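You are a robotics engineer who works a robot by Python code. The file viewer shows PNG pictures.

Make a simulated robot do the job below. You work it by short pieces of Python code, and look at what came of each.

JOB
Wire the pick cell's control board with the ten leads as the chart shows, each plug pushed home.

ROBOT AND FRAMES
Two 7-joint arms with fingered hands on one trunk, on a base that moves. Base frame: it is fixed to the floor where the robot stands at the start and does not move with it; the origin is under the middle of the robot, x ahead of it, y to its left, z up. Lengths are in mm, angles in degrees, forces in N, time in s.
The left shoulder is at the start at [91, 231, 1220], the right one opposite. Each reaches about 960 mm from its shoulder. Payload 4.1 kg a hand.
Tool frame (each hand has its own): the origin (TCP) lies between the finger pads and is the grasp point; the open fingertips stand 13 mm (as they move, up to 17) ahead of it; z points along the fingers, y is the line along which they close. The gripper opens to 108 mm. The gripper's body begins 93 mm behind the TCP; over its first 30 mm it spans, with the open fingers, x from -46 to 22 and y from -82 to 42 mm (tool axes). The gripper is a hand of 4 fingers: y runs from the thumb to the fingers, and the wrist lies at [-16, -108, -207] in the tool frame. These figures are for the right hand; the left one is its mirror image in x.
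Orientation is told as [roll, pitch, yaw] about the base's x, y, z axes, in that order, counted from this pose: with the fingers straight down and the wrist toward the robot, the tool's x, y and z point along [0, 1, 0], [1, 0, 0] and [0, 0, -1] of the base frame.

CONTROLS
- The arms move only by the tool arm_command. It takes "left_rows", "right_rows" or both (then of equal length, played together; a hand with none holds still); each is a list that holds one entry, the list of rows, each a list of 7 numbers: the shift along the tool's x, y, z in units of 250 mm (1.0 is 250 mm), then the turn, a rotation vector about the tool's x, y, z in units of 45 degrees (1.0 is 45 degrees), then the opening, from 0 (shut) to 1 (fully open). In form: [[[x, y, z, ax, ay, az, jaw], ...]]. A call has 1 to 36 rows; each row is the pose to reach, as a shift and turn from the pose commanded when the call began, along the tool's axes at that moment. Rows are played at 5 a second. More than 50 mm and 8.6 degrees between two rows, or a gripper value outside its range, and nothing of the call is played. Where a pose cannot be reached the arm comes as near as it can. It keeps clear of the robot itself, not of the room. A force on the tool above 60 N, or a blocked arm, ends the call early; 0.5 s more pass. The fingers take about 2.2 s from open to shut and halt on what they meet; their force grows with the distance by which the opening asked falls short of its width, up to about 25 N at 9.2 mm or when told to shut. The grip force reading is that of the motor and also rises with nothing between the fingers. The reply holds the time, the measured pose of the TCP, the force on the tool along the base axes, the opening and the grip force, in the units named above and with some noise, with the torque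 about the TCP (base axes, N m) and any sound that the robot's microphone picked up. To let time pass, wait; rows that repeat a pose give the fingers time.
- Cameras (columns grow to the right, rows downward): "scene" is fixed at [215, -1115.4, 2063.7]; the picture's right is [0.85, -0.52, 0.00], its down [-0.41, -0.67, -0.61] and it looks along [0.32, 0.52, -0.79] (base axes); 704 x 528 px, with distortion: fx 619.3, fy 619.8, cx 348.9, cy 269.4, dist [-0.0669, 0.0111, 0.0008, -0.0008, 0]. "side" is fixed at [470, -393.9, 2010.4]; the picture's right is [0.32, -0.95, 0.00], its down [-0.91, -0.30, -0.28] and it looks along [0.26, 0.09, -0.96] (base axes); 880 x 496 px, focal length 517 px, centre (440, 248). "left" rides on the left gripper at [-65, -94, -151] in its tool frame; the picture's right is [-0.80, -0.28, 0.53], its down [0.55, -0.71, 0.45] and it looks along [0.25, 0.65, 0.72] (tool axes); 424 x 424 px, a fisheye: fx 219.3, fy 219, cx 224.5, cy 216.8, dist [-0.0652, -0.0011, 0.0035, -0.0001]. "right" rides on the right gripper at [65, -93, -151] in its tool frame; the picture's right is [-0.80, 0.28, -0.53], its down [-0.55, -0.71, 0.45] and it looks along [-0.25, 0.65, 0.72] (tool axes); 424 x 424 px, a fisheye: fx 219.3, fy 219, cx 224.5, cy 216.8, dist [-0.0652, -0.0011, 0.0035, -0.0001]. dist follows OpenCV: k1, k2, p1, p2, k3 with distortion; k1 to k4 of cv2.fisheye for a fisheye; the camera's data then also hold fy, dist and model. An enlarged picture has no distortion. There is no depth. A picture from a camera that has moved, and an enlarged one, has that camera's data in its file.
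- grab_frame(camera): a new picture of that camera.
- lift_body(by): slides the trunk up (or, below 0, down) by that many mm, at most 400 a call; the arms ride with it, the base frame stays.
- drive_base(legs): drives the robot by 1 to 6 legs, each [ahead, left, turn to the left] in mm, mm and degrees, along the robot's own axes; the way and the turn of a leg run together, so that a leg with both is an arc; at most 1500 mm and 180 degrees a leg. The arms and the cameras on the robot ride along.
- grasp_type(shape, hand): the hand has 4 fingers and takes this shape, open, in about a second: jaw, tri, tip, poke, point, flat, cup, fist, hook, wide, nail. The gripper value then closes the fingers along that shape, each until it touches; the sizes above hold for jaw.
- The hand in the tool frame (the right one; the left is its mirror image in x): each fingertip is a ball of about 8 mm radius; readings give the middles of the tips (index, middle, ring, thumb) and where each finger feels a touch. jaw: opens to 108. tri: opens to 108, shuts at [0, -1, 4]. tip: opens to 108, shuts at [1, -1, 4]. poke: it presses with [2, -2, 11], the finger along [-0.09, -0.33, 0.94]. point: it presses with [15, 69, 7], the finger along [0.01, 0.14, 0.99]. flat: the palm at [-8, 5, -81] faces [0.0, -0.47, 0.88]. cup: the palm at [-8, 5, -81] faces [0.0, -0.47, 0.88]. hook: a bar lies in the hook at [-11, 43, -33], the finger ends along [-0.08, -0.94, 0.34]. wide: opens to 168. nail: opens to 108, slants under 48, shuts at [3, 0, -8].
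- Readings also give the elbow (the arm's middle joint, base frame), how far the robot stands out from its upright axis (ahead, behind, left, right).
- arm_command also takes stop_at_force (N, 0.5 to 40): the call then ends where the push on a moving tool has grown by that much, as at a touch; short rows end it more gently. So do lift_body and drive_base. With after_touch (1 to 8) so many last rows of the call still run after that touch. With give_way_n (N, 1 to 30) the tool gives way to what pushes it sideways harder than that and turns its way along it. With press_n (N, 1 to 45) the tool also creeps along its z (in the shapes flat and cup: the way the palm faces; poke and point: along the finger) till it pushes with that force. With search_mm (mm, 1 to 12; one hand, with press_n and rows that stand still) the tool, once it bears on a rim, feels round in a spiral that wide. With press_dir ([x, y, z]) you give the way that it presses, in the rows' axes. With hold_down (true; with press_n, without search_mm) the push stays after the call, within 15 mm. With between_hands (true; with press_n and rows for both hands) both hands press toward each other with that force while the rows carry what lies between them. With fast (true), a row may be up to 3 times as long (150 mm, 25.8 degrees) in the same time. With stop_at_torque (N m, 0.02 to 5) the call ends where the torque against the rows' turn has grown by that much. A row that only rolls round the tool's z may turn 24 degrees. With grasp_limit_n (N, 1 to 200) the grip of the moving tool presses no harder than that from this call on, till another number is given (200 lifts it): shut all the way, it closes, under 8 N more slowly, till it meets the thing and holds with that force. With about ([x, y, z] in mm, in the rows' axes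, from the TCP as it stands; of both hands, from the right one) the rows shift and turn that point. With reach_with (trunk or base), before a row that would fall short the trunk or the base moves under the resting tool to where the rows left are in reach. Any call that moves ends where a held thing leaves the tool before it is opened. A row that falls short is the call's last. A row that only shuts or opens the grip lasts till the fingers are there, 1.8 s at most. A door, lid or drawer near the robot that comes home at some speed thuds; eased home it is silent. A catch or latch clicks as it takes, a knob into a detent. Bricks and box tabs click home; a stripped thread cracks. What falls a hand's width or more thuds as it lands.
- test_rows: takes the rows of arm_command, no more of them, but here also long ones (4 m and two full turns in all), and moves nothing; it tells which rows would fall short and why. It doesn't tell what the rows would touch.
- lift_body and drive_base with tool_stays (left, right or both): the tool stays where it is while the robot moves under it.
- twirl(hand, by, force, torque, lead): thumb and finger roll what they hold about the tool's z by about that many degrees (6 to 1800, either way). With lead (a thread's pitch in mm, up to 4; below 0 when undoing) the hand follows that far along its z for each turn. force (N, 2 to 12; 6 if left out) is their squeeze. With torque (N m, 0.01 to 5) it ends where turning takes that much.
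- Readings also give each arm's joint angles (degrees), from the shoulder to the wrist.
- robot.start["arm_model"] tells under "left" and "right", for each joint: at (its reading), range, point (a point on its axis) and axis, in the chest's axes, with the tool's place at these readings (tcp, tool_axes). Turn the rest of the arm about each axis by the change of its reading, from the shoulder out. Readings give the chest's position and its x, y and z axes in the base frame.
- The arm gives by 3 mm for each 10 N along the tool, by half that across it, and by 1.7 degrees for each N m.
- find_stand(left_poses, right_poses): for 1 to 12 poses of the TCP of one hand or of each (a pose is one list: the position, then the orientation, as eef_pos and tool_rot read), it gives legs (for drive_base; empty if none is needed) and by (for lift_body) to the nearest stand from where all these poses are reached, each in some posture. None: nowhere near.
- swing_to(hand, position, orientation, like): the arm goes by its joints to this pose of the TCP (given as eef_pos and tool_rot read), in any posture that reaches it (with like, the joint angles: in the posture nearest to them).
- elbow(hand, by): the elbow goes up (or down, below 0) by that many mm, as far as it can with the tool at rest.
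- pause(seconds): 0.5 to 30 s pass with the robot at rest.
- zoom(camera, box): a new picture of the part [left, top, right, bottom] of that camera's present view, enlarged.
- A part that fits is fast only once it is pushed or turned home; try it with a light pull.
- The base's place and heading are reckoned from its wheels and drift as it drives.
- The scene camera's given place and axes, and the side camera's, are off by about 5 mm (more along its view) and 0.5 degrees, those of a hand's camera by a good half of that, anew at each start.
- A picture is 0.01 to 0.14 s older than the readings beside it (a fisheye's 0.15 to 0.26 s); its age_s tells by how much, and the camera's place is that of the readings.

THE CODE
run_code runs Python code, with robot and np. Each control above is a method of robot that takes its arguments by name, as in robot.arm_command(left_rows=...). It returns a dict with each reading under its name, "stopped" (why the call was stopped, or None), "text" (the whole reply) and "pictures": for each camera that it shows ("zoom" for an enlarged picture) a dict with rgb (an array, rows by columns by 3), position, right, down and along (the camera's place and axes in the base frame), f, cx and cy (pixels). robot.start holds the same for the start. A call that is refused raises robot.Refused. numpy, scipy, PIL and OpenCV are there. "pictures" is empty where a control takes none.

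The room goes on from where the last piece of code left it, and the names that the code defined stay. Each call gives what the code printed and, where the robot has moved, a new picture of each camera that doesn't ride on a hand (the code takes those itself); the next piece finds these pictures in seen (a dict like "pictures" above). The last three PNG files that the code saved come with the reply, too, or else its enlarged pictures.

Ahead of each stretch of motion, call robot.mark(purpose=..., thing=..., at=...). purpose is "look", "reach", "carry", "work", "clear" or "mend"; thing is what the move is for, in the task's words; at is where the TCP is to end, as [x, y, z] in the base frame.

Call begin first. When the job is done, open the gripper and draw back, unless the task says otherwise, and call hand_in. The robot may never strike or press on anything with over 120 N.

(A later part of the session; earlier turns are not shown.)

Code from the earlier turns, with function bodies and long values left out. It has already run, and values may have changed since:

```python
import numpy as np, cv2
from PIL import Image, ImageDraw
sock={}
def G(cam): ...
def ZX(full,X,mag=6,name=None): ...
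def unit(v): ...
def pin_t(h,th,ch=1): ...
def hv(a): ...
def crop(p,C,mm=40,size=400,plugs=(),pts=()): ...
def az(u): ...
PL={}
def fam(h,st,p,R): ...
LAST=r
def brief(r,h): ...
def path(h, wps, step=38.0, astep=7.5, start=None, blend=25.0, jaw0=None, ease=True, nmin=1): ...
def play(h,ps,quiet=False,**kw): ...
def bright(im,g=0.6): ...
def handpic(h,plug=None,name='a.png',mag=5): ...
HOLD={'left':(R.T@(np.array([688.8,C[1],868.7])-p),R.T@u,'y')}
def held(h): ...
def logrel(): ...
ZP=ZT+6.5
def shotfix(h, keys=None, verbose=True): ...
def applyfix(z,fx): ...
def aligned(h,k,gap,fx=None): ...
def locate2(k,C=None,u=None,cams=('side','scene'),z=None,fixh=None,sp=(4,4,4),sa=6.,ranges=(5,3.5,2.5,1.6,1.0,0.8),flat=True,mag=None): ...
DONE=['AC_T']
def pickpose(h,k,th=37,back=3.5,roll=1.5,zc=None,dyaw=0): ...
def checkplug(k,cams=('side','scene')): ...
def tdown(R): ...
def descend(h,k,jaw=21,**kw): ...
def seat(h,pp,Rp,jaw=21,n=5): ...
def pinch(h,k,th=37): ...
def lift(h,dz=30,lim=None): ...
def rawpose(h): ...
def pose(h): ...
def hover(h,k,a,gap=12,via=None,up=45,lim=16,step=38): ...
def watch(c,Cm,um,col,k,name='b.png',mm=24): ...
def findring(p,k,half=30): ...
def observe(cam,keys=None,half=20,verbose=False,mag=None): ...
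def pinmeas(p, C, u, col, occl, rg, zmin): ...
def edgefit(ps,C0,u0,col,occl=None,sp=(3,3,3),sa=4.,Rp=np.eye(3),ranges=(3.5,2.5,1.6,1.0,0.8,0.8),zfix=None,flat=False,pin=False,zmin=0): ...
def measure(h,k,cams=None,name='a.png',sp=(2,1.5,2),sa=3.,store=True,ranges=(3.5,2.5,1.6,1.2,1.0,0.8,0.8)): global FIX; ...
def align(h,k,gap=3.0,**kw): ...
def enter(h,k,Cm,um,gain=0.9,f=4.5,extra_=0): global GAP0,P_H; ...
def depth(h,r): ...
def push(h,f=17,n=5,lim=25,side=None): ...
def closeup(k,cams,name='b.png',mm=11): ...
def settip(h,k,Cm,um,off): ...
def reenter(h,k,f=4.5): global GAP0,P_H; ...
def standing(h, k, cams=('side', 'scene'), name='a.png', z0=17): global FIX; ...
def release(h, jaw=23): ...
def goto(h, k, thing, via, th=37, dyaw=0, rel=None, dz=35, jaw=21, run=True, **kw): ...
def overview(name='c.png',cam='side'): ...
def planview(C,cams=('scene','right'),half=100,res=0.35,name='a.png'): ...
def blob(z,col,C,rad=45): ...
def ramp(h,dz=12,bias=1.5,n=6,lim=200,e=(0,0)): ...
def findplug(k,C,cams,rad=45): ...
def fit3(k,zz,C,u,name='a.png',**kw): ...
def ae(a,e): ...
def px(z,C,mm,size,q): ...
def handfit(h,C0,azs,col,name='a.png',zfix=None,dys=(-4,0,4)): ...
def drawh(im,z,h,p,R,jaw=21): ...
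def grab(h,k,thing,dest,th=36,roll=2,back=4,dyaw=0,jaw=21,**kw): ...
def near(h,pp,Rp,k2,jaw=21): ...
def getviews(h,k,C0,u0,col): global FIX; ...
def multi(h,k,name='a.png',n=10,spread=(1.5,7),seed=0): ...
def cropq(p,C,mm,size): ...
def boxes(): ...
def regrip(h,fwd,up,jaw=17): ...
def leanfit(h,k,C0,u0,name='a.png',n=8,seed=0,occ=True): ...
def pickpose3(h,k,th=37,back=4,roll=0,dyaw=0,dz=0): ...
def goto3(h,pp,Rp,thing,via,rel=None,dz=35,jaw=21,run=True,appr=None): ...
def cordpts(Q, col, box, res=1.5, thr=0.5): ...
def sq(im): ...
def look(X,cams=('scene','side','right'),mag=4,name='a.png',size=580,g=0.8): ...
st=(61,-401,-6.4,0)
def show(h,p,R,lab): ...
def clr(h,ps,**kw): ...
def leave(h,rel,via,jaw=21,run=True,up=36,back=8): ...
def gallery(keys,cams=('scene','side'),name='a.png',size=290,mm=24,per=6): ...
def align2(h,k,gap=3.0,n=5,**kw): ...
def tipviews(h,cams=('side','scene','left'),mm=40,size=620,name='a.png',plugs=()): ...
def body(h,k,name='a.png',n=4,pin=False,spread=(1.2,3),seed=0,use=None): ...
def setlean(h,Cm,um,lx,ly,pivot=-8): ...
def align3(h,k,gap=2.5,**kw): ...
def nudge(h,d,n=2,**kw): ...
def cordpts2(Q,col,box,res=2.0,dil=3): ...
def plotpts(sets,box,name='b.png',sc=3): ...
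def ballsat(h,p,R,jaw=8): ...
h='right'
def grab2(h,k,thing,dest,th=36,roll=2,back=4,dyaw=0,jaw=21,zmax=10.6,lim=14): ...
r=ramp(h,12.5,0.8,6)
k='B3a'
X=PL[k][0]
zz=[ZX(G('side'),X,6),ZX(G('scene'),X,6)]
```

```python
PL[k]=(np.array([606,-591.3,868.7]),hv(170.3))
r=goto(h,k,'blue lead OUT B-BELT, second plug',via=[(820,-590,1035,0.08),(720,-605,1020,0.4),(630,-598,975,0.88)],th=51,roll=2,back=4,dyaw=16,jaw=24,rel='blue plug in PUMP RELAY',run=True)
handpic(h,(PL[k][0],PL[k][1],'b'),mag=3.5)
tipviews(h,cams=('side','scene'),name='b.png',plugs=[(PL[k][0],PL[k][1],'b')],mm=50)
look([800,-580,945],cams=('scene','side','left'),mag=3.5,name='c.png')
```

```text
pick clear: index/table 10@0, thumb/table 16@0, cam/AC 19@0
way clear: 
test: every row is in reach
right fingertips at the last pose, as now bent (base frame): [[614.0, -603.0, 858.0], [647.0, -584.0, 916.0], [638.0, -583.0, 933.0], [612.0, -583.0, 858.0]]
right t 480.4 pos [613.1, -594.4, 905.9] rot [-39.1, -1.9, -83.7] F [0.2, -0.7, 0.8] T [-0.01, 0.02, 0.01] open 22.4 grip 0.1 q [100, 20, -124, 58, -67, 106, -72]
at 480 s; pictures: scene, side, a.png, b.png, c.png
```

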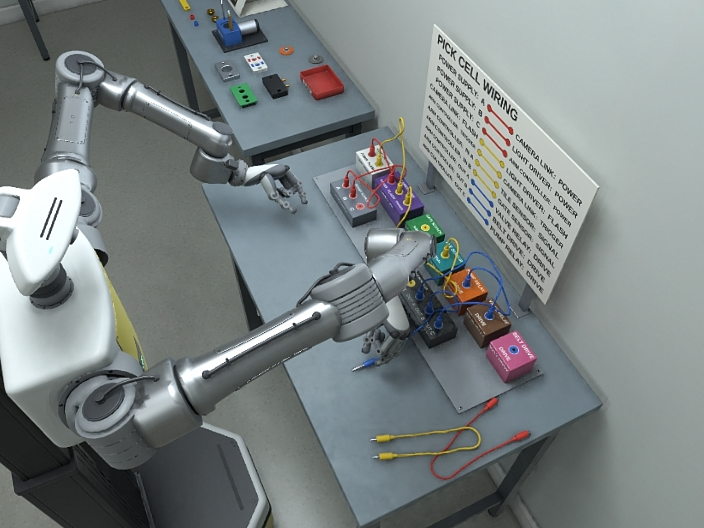

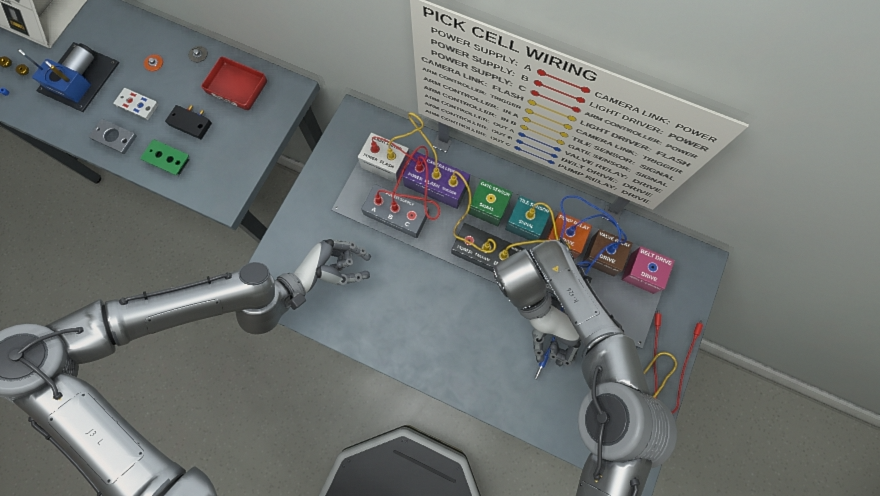

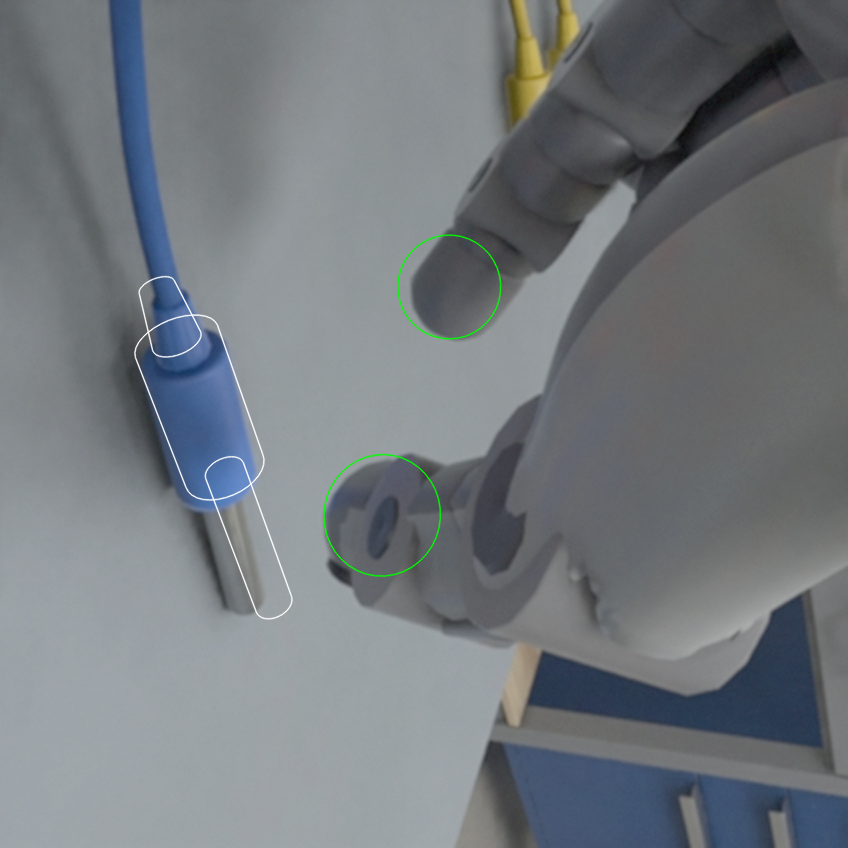

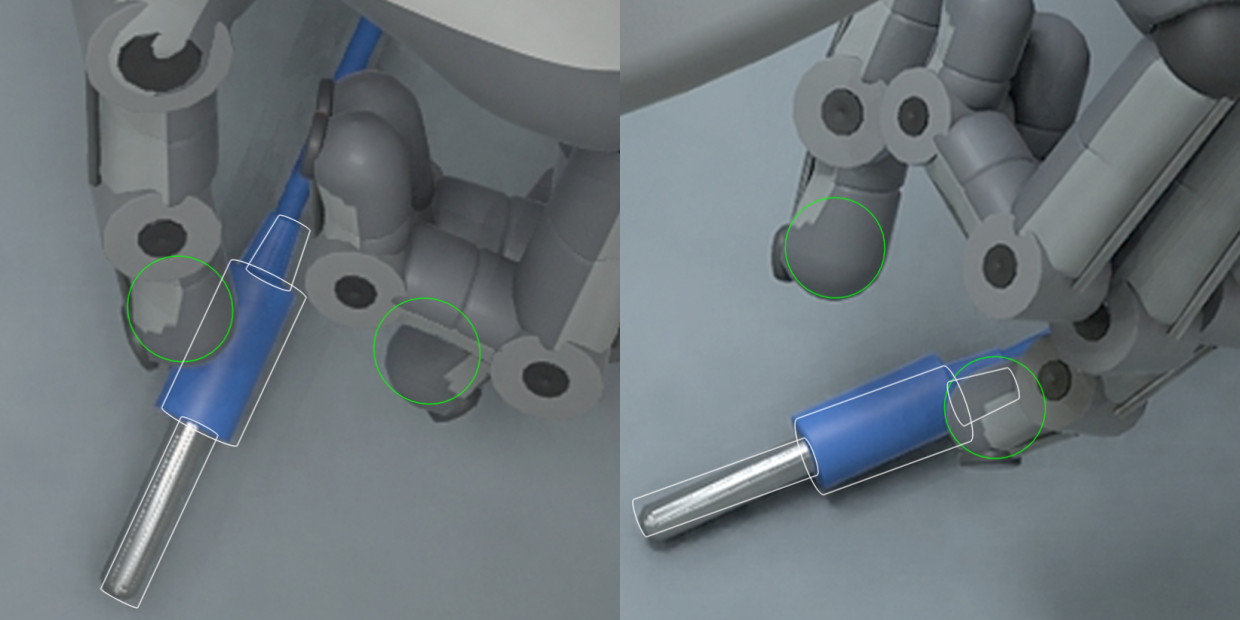

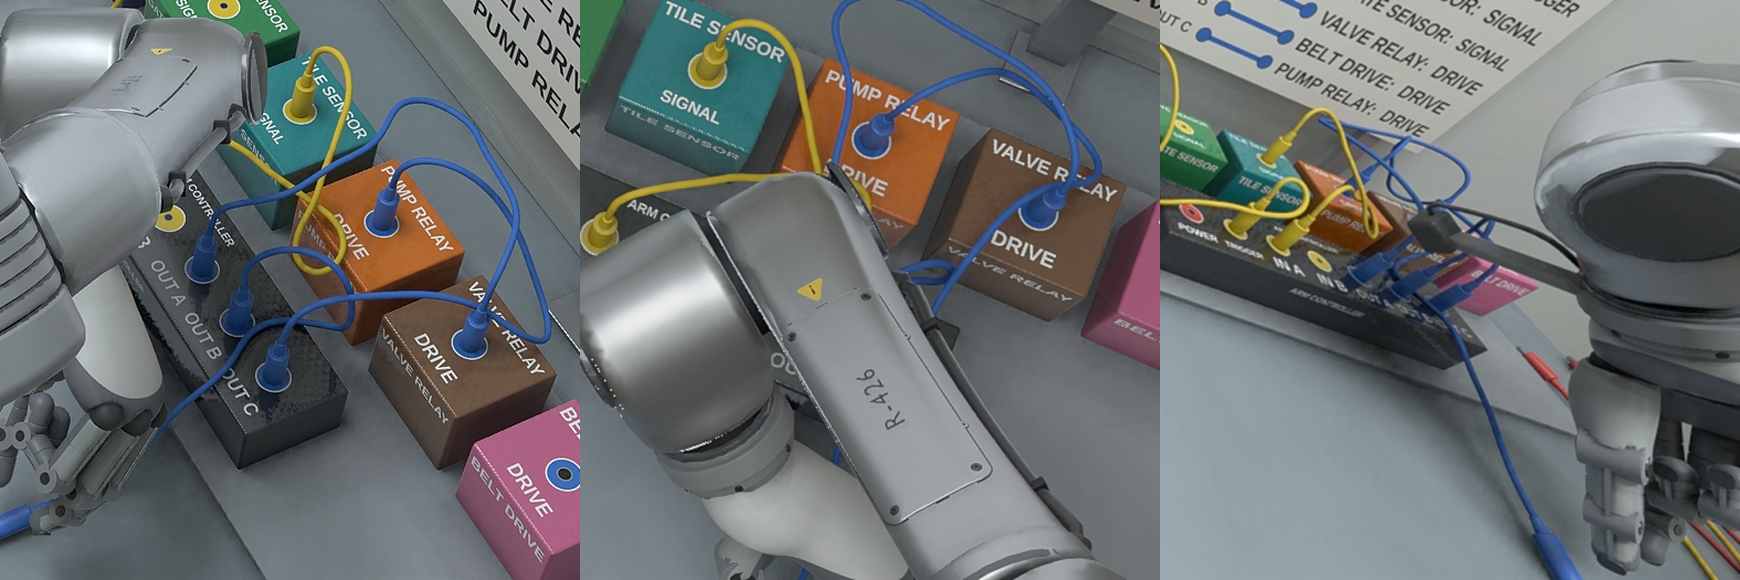

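```python
PL[k]=(PL[k][0]+[1.0,2.0,0],PL[k][1])
ok=grab2(h,k,'blue lead OUT B-BELT, second plug','BELT',th=51,roll=2,back=4,dyaw=16,jaw=24); print(ok,HOLD['right'])
tipviews(h,cams=('side','scene'),name='b.png',plugs=[held(h)])
```

```text
right t 482.2 pos [616.2, -589.3, 873.7] rot [-38.9, -2.4, -83.4] F [-0.8, 1.2, -0.7] T [0.0, 0.04, 0.01] open 22.4 grip 0.0 q [97, 17, -124, 54, -68, 105, -72]  
 miss [ 1.9  1.  -0.3] touch None
right t 483.7 pos [614.1, -589.2, 872.4] rot [-38.9, -2.1, -83.3] F [0.4, -0.8, 2.4] T [0.05, 0.04, 0.01] open 26.4 grip 0.1 q [97, 17, -124, 55, -68, 105, -71]  
 tips z [10.1 10.6] touch [None, None, None, [3.3, -23.4, 13.1]] mean [0.19, 0.25, 2.88]
right t 485.4 pos [612.0, -589.6, 872.7] rot [-38.8, -2.3, -83.3] F [0.4, 1.0, 3.2] T [0.01, 0.04, -0.02] open 7.9 grip 5.4 q [97, 17, -124, 55, -68, 105, -71]  
 touch [[2.1, 5.0, 3.2], None, None, [1.1, -11.2, 6.7]] tips [[2.7, 10.0, 3.3], [0.3, -13.3, 2.5]]
 hold [-0.9 -3.1  6.9] [-0.779, -0.006, 0.627]
 tips z [ 9.3 10.5]
right t 486.9 pos [611.8, -590.2, 886.6] rot [-38.8, -2.4, -83.3] F [0.3, 0.2, 0.3] T [0.03, 0.0, 0.02] open 8.0 grip 6.0 q [98, 18, -124, 57, -68, 105, -71]  
 touch [[1.2, 4.0, 2.8], None, None, [0.2, -8.9, 3.2]] tips [[1.2, 9.2, 3.7], [0.3, -13.3, 2.5]]
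True (array([-0.9, -3.1,  6.9]), array([-0.8, -0. ,  0.6]), 'b')
at 487 s; pictures: scene, side, a.png, b.png
```

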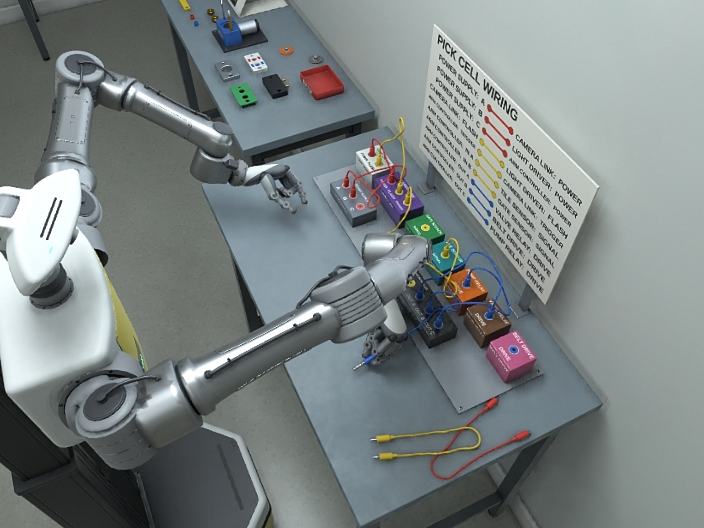

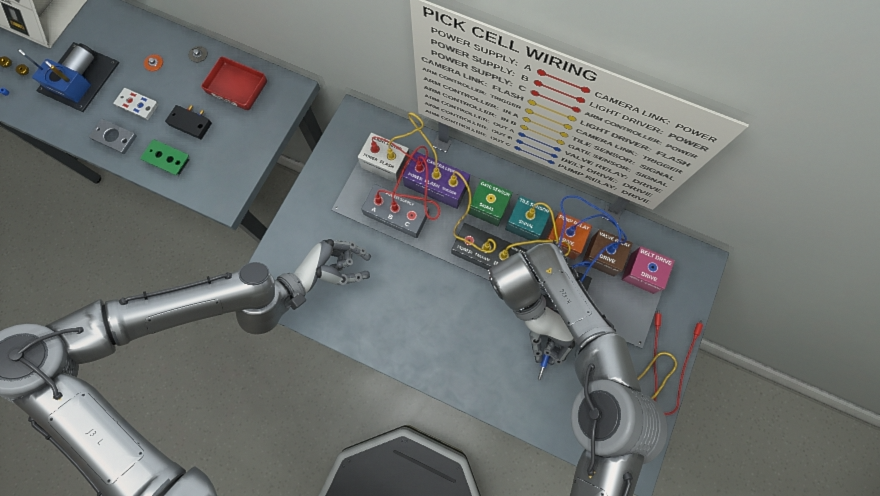

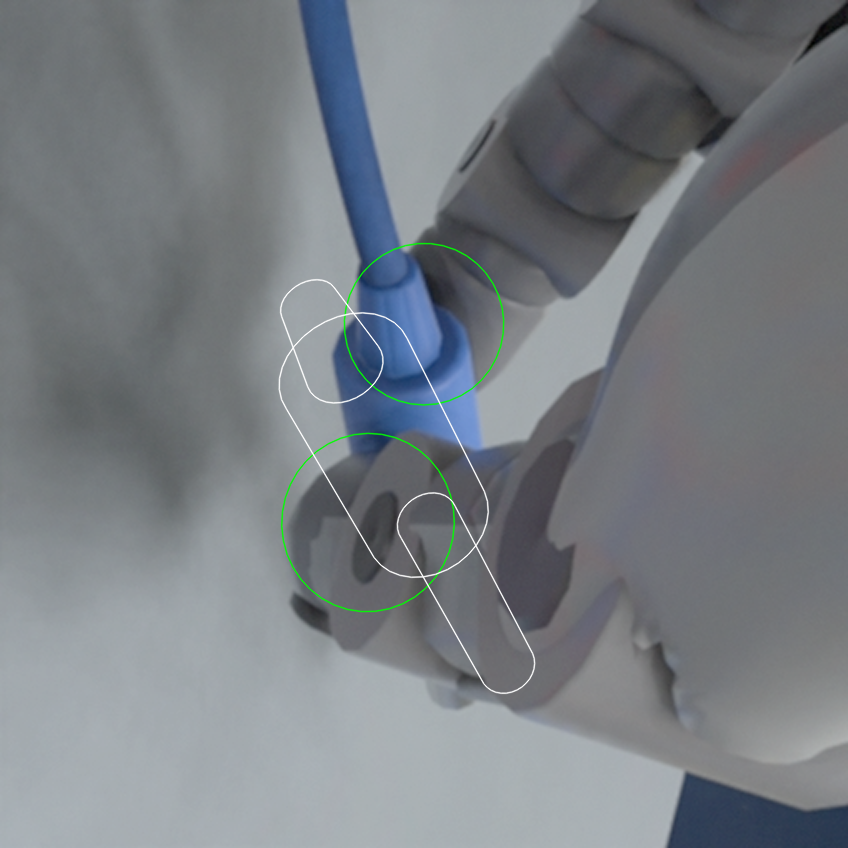

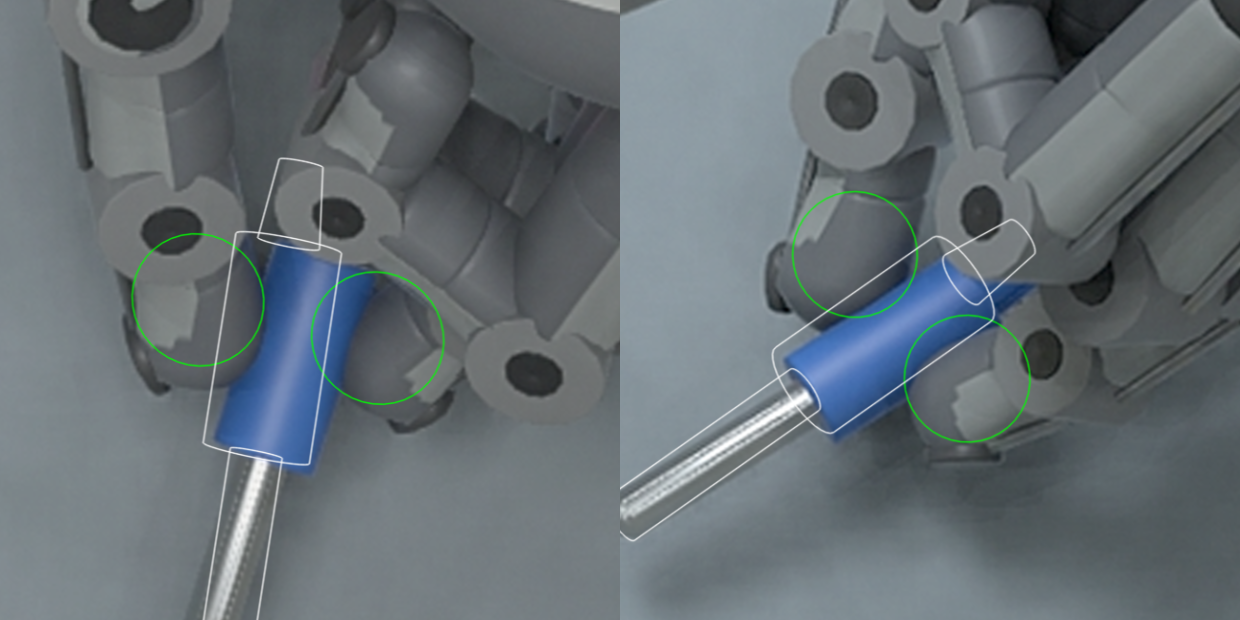

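```python
HOLD[h]=(np.array([-2.0,-2.0,4.5]),pin_t(h,42),'b'); k='BELT'
hover(h,k,3,gap=15,via=[(640,-595,980,0.25),(745,-615,1135,0.85),(845,-720,1095,1.0)],lim=16,up=45)
print(LAST['right_fingertips'])
Cm,um=body(h,k,n=6,spread=(1.2,4))
look(sock[k]+[-30,80,30],cams=('scene','side','left'),mag=3.5,name='c.png')
```

```text
clear: 
test: every row is in reach
right fingertips at the last pose, as now bent (base frame): [[868.0, -765.0, 985.0], [816.0, -756.0, 1028.0], [797.0, -755.0, 1022.0], [866.0, -741.0, 985.0]]
right t 491.1 pos [864.5, -754.5, 989.6] rot [42.2, 0.1, -87.0] F [0.4, 0.5, -0.3] T [-0.02, -0.01, 0.01] open 6.1 grip 7.1 q [106, 41, -124, 71, -114, 58, -17]  
 touch [[1.0, 5.6, 3.5], None, None, [-0.4, -7.3, 3.2]] None
[[1.2, 9.2, 3.7], [-9.1, -1.9, -62.9], [-27.1, -4.1, -70.8], [0.5, -14.3, 3.9]]
shift [ 0.2 -2.7  0.9]
117 tool [-0.8 -3.   3.8] tip [ 1.  -2.  16.5] lean [-0.5  0.6] {'n': [28, 20, 18, 15], 'pin': [], 'rms': 0.19, 'tipsd': [0.94, 1.59, 0.23]}
116 tool [-1.  -3.4  3.7] tip [-0.1 -0.3 16.5] lean [-1.8  2.4] {'n': [28, 19, 17, 14], 'pin': [], 'rms': 0.17, 'tipsd': [0.83, 1.34, 0.25]}
115 tool [-0.7 -2.9  3.8] tip [ 1.2 -2.5 16.6] lean [-0.3  0.1] {'n': [28, 18, 16, 15], 'pin': [], 'rms': 0.17, 'tipsd': [0.99, 1.72, 0.21]}
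at 491 s; pictures: scene, side, a.png, c.png
```

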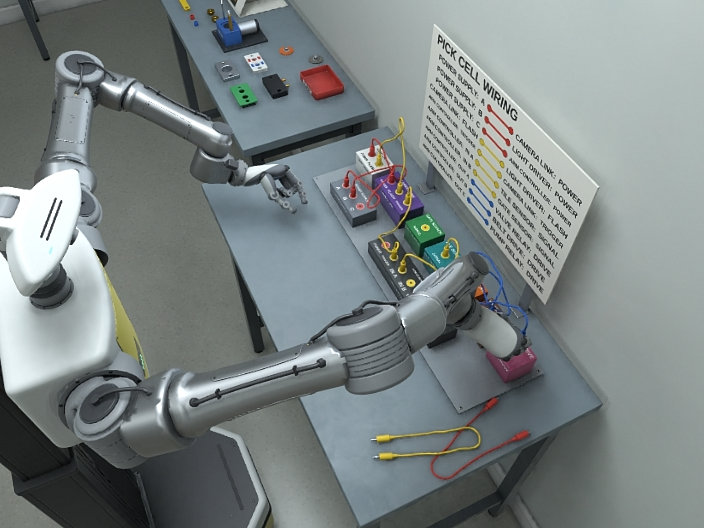

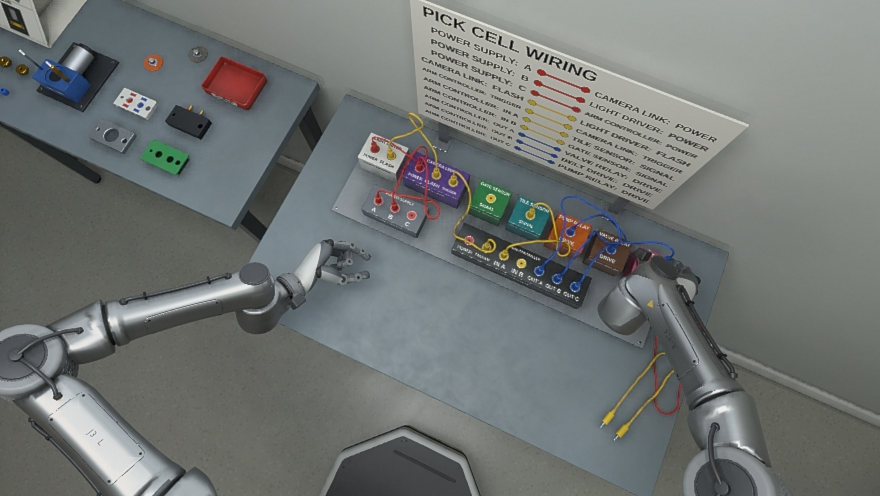

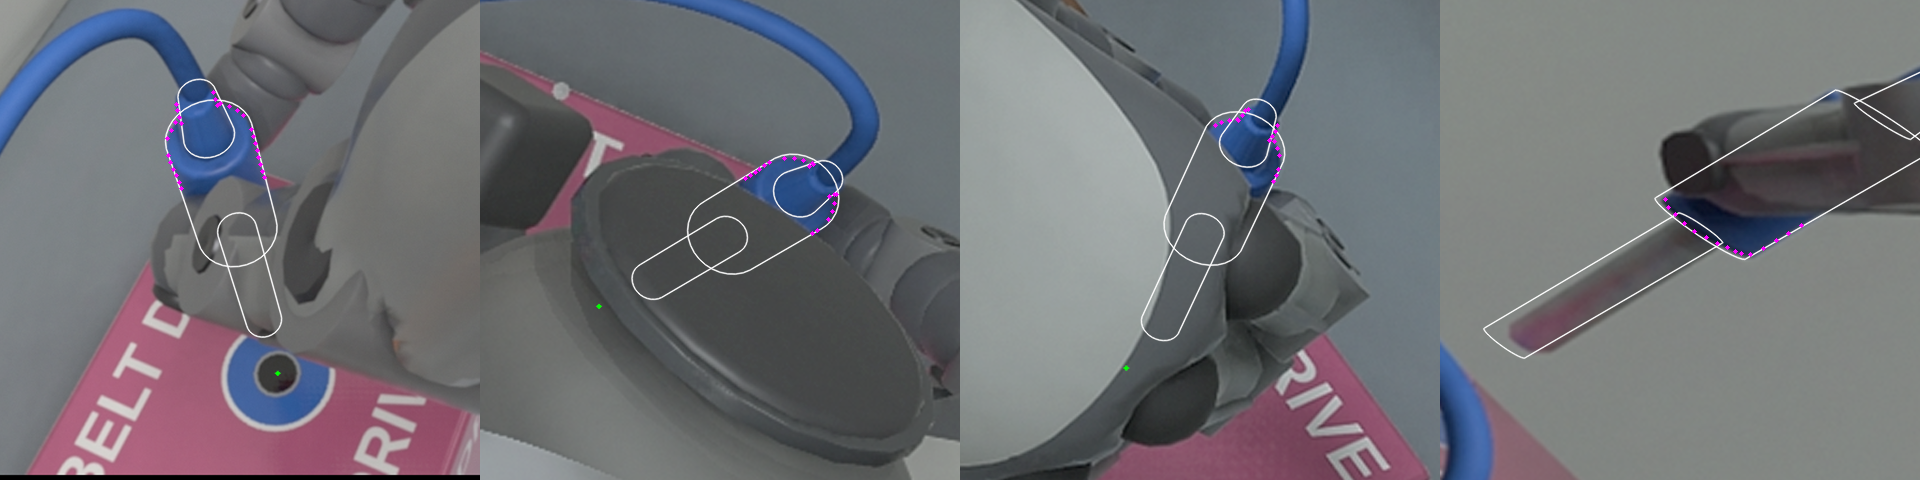

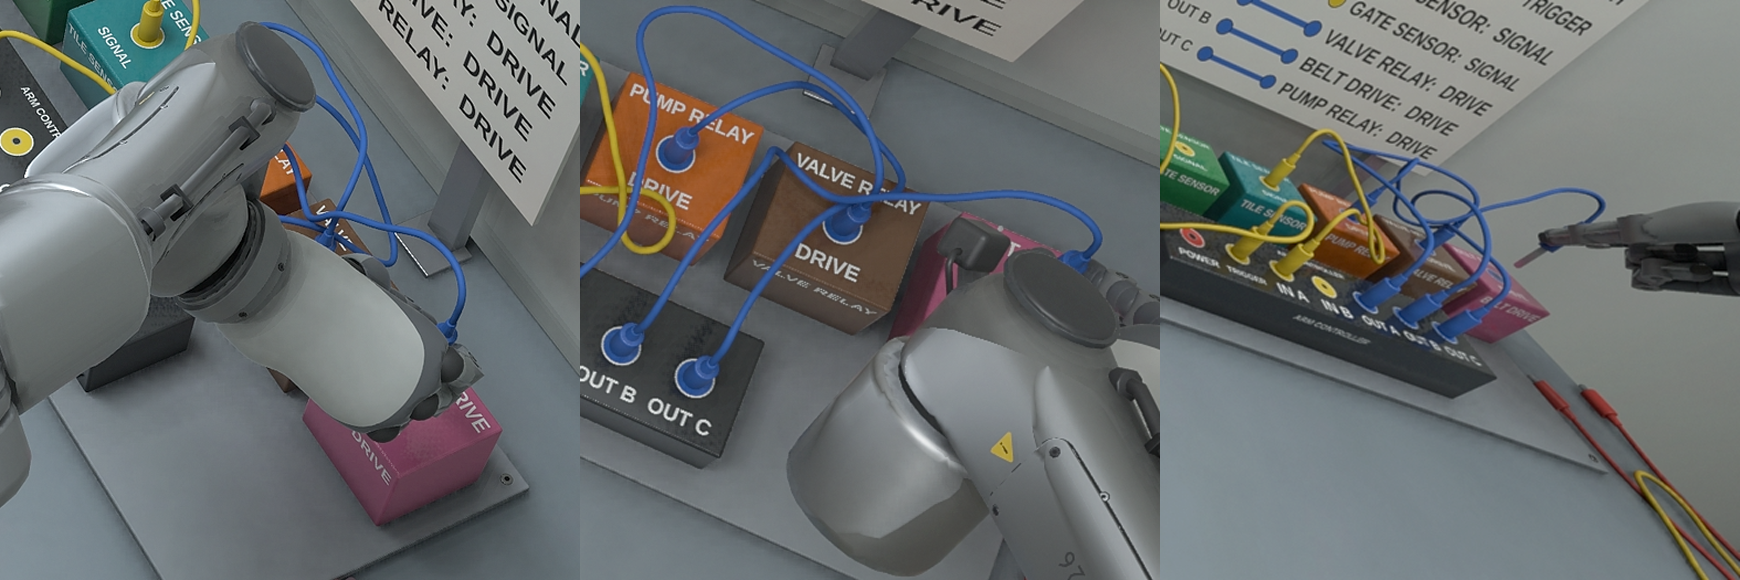

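```python
Cm,um=setlean(h,Cm,um,-1.0,0.8)
Cm,um=align3(h,k,gap=3)
closeup(k,('right','left','scene'))
```

```text
right t 492.4 pos [863.0, -753.3, 974.1] rot [43.1, -0.8, -87.1] F [-0.5, -0.1, -0.1] T [0.01, 0.01, 0.0] open 6.4 grip 7.2 q [104, 40, -124, 72, -117, 59, -14]  
[[2.0, 4.7, 4.0], None, None, [0.0, -7.8, 4.7]] [[1.2, 9.2, 3.7], [0.5, -14.3, 3.9]]
no sockets seen
shift [0. 0. 0.]
103 tool [-0.2  0.   1.6] tip [-1.8  2.5  1.7] lean [-1.5  3.4] {'n': [1, 26, 16, 18], 'pin': [], 'rms': 0.09, 'tipsd': [0.72, 1.22, 0.18]}
102 tool [-0.2  0.   1.6] tip [-1.8  2.4  1.8] lean [-1.5  3.4] {'n': [1, 26, 15, 18], 'pin': [], 'rms': 0.09, 'tipsd': [0.75, 1.3, 0.19]}
102 tool [-0.2  0.   1.6] tip [-1.8  2.6  1.8] lean [-1.5  3.5] {'n': [1, 26, 15, 18], 'pin': [], 'rms': 0.09, 'tipsd': [0.75, 1.3, 0.2]}
no sockets seen
at 492 s; pictures: scene, side, a.png, b.png
```

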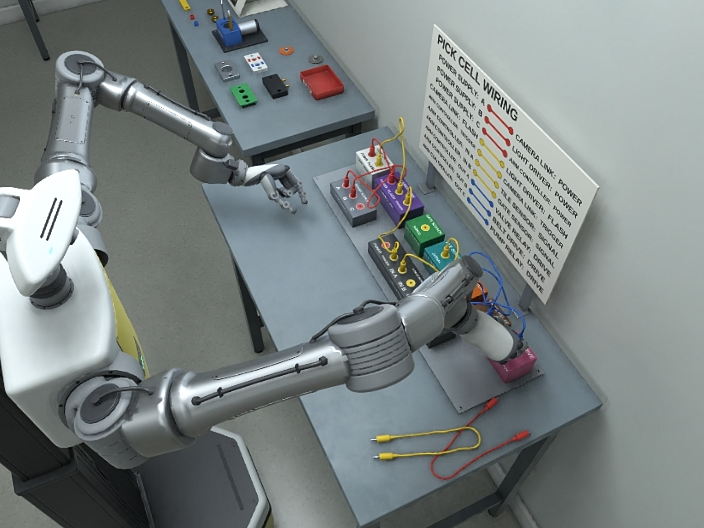

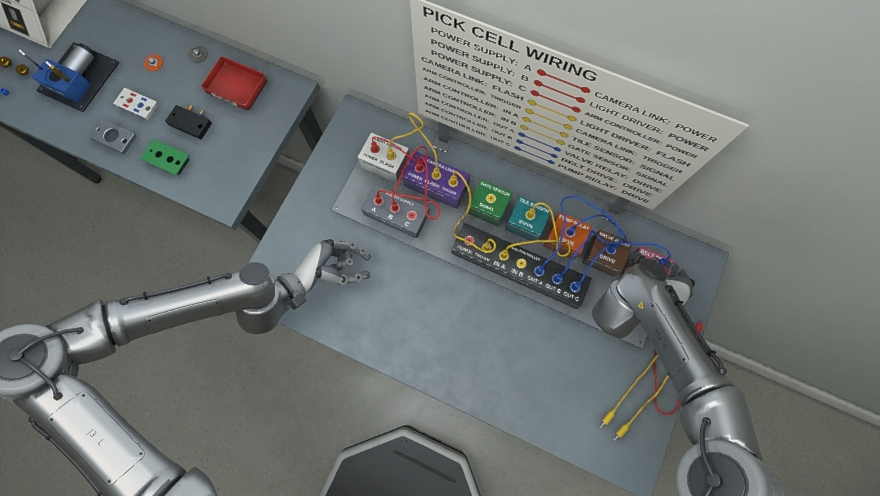

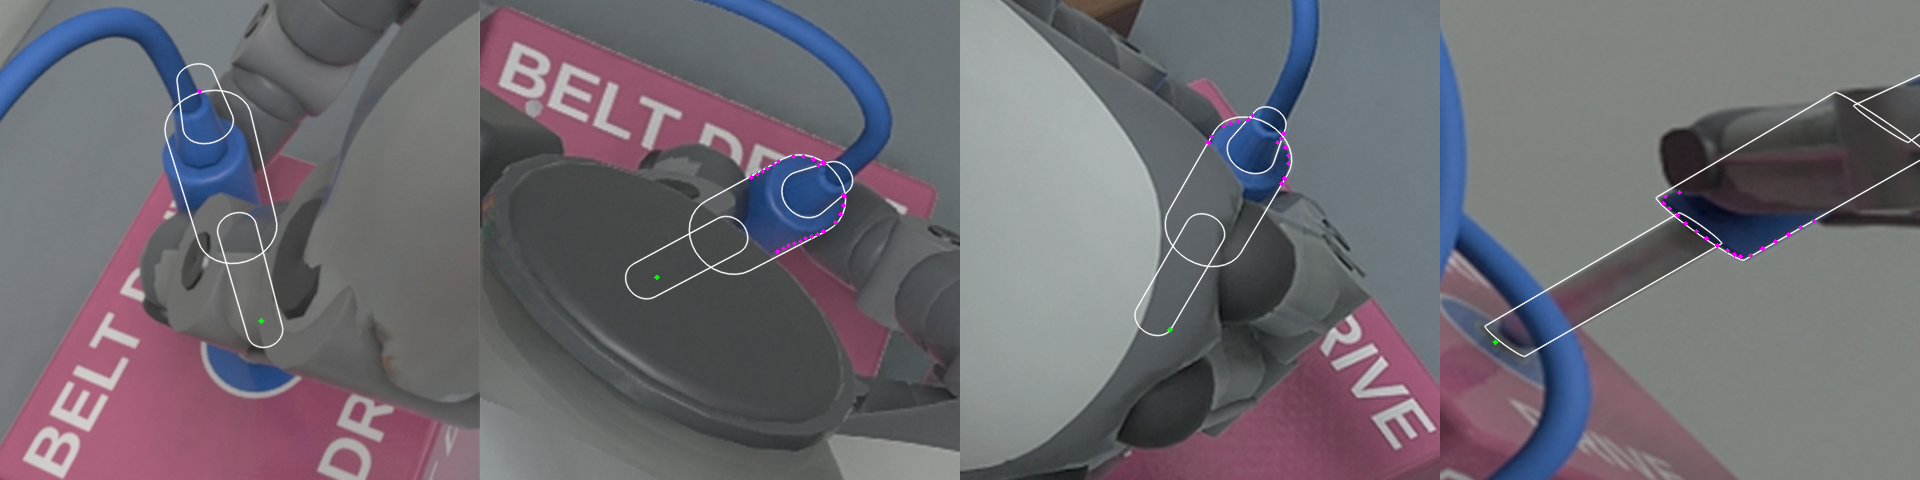

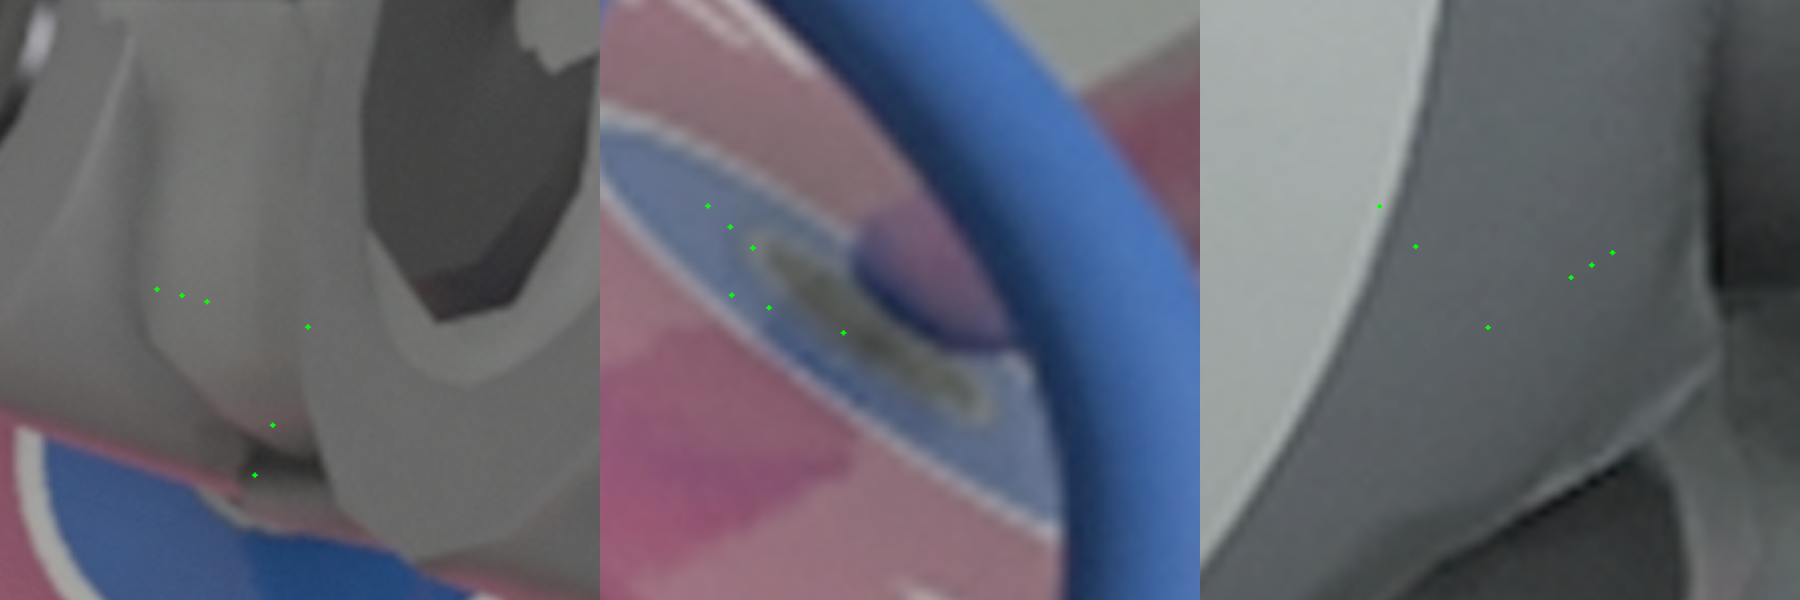

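```python
_shotfix=shotfix
def withfix(h,t,fn):
    global shotfix
    def sf(hh,keys=None,verbose=True):
        return (np.eye(3),np.array(t,float),pose(h)[0]) if hh==h else _shotfix(hh,keys,verbose)
    shotfix=sf
    try: return fn()
    finally: shotfix=_shotfix
HOLD[h]=(np.array([-0.9,-3.,3.8]),pose(h)[1].T@unit(np.array([0,0.01,-1])),'b')
Cm,um=withfix(h,[0.2,-2.7,0.9],lambda:body(h,k,n=6,spread=(0.8,2)))
z=applyfix(ZX(G('right'),sock[k],9),FIX); a_=np.linspace(0,2*np.pi,40)
pts=[sock[k]+r_*np.array([np.cos(t_),np.sin(t_),0]) for r_ in(3.6,9.5,10.3) for t_ in a_]
Image.fromarray(bright(crop(z,sock[k],16,800,[],pts),0.7)).save('b.png')
```

```text
shift [ 0.2 -2.7  0.9]
138 tool [-0.7 -2.7  2.3] tip [-1.7  2.5  1.7] lean [-1.6  3.5] {'n': [31, 27, 17, 15], 'pin': [], 'rms': 0.15, 'tipsd': [0.74, 1.19, 0.2]}
138 tool [-0.7 -2.7  2.3] tip [-1.7  2.5  1.7] lean [-1.5  3.4] {'n': [31, 27, 17, 15], 'pin': [], 'rms': 0.15, 'tipsd': [0.73, 1.14, 0.19]}
138 tool [-0.8 -2.7  2.3] tip [-1.7  2.5  1.7] lean [-1.6  3.4] {'n': [30, 26, 17, 15], 'pin': [], 'rms': 0.14, 'tipsd': [0.74, 1.2, 0.2]}
at 492 s; pictures: a.png, b.png
```

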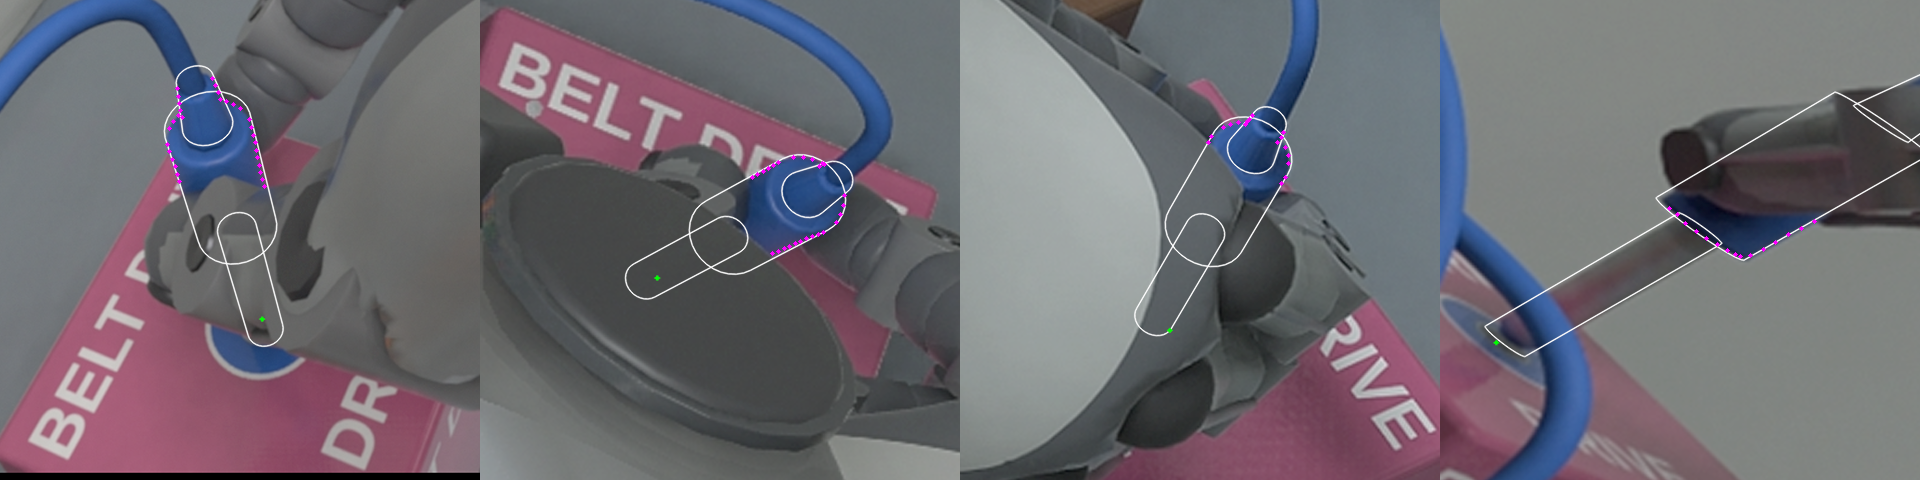

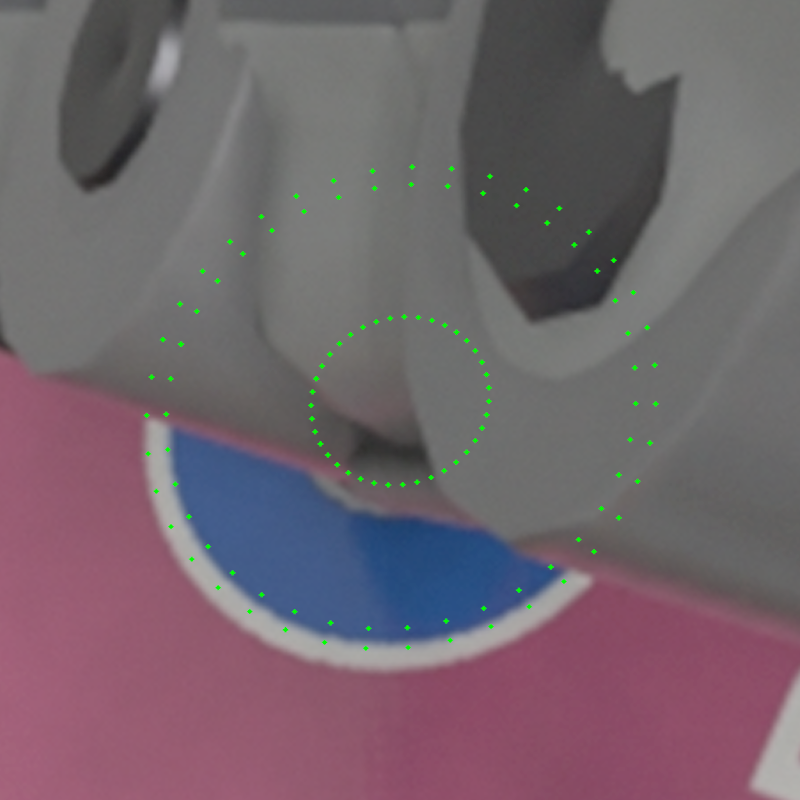

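```python
Cm,um=setlean(h,Cm,um,-1.4,3.2)
pa,Ra=aligned(h,k,2.0); ps=path(h,[(pa,Ra,0)],step=6,astep=2.0); ps+=[ps[-1]]*2
r=play(h,ps,quiet=True); brief(r,h)
Cm,um=withfix(h,[0.0,-3.3,0.9],lambda:body(h,k,n=6,spread=(0.8,2)))
closeup(k,('left','side'))
```

```text
right t 493.7 pos [863.6, -753.1, 974.2] rot [44.1, -3.9, -87.0] F [-0.1, 0.5, 0.2] T [0.02, -0.01, 0.02] open 6.4 grip 7.1 q [105, 38, -125, 72, -120, 61, -11]  
shift [ 0.  -3.3  0.9]
119 tool [-3.4 -4.   3.4] tip [-1.4  0.1  1.4] lean [-1.1 -0.2] {'n': [16, 28, 20, 16], 'pin': [], 'rms': 0.17, 'tipsd': [0.66, 1.06, 0.2]}
118 tool [-3.4 -4.   3.4] tip [-1.4 -0.   1.4] lean [-1.1 -0.3] {'n': [15, 27, 19, 16], 'pin': [], 'rms': 0.15, 'tipsd': [0.65, 1.06, 0.19]}
118 tool [-3.4 -4.   3.4] tip [-1.5  0.1  1.4] lean [-1.1 -0.2] {'n': [15, 28, 19, 16], 'pin': [], 'rms': 0.16, 'tipsd': [0.65, 1.05, 0.19]}
at 494 s; pictures: scene, side, a.png, b.png
```

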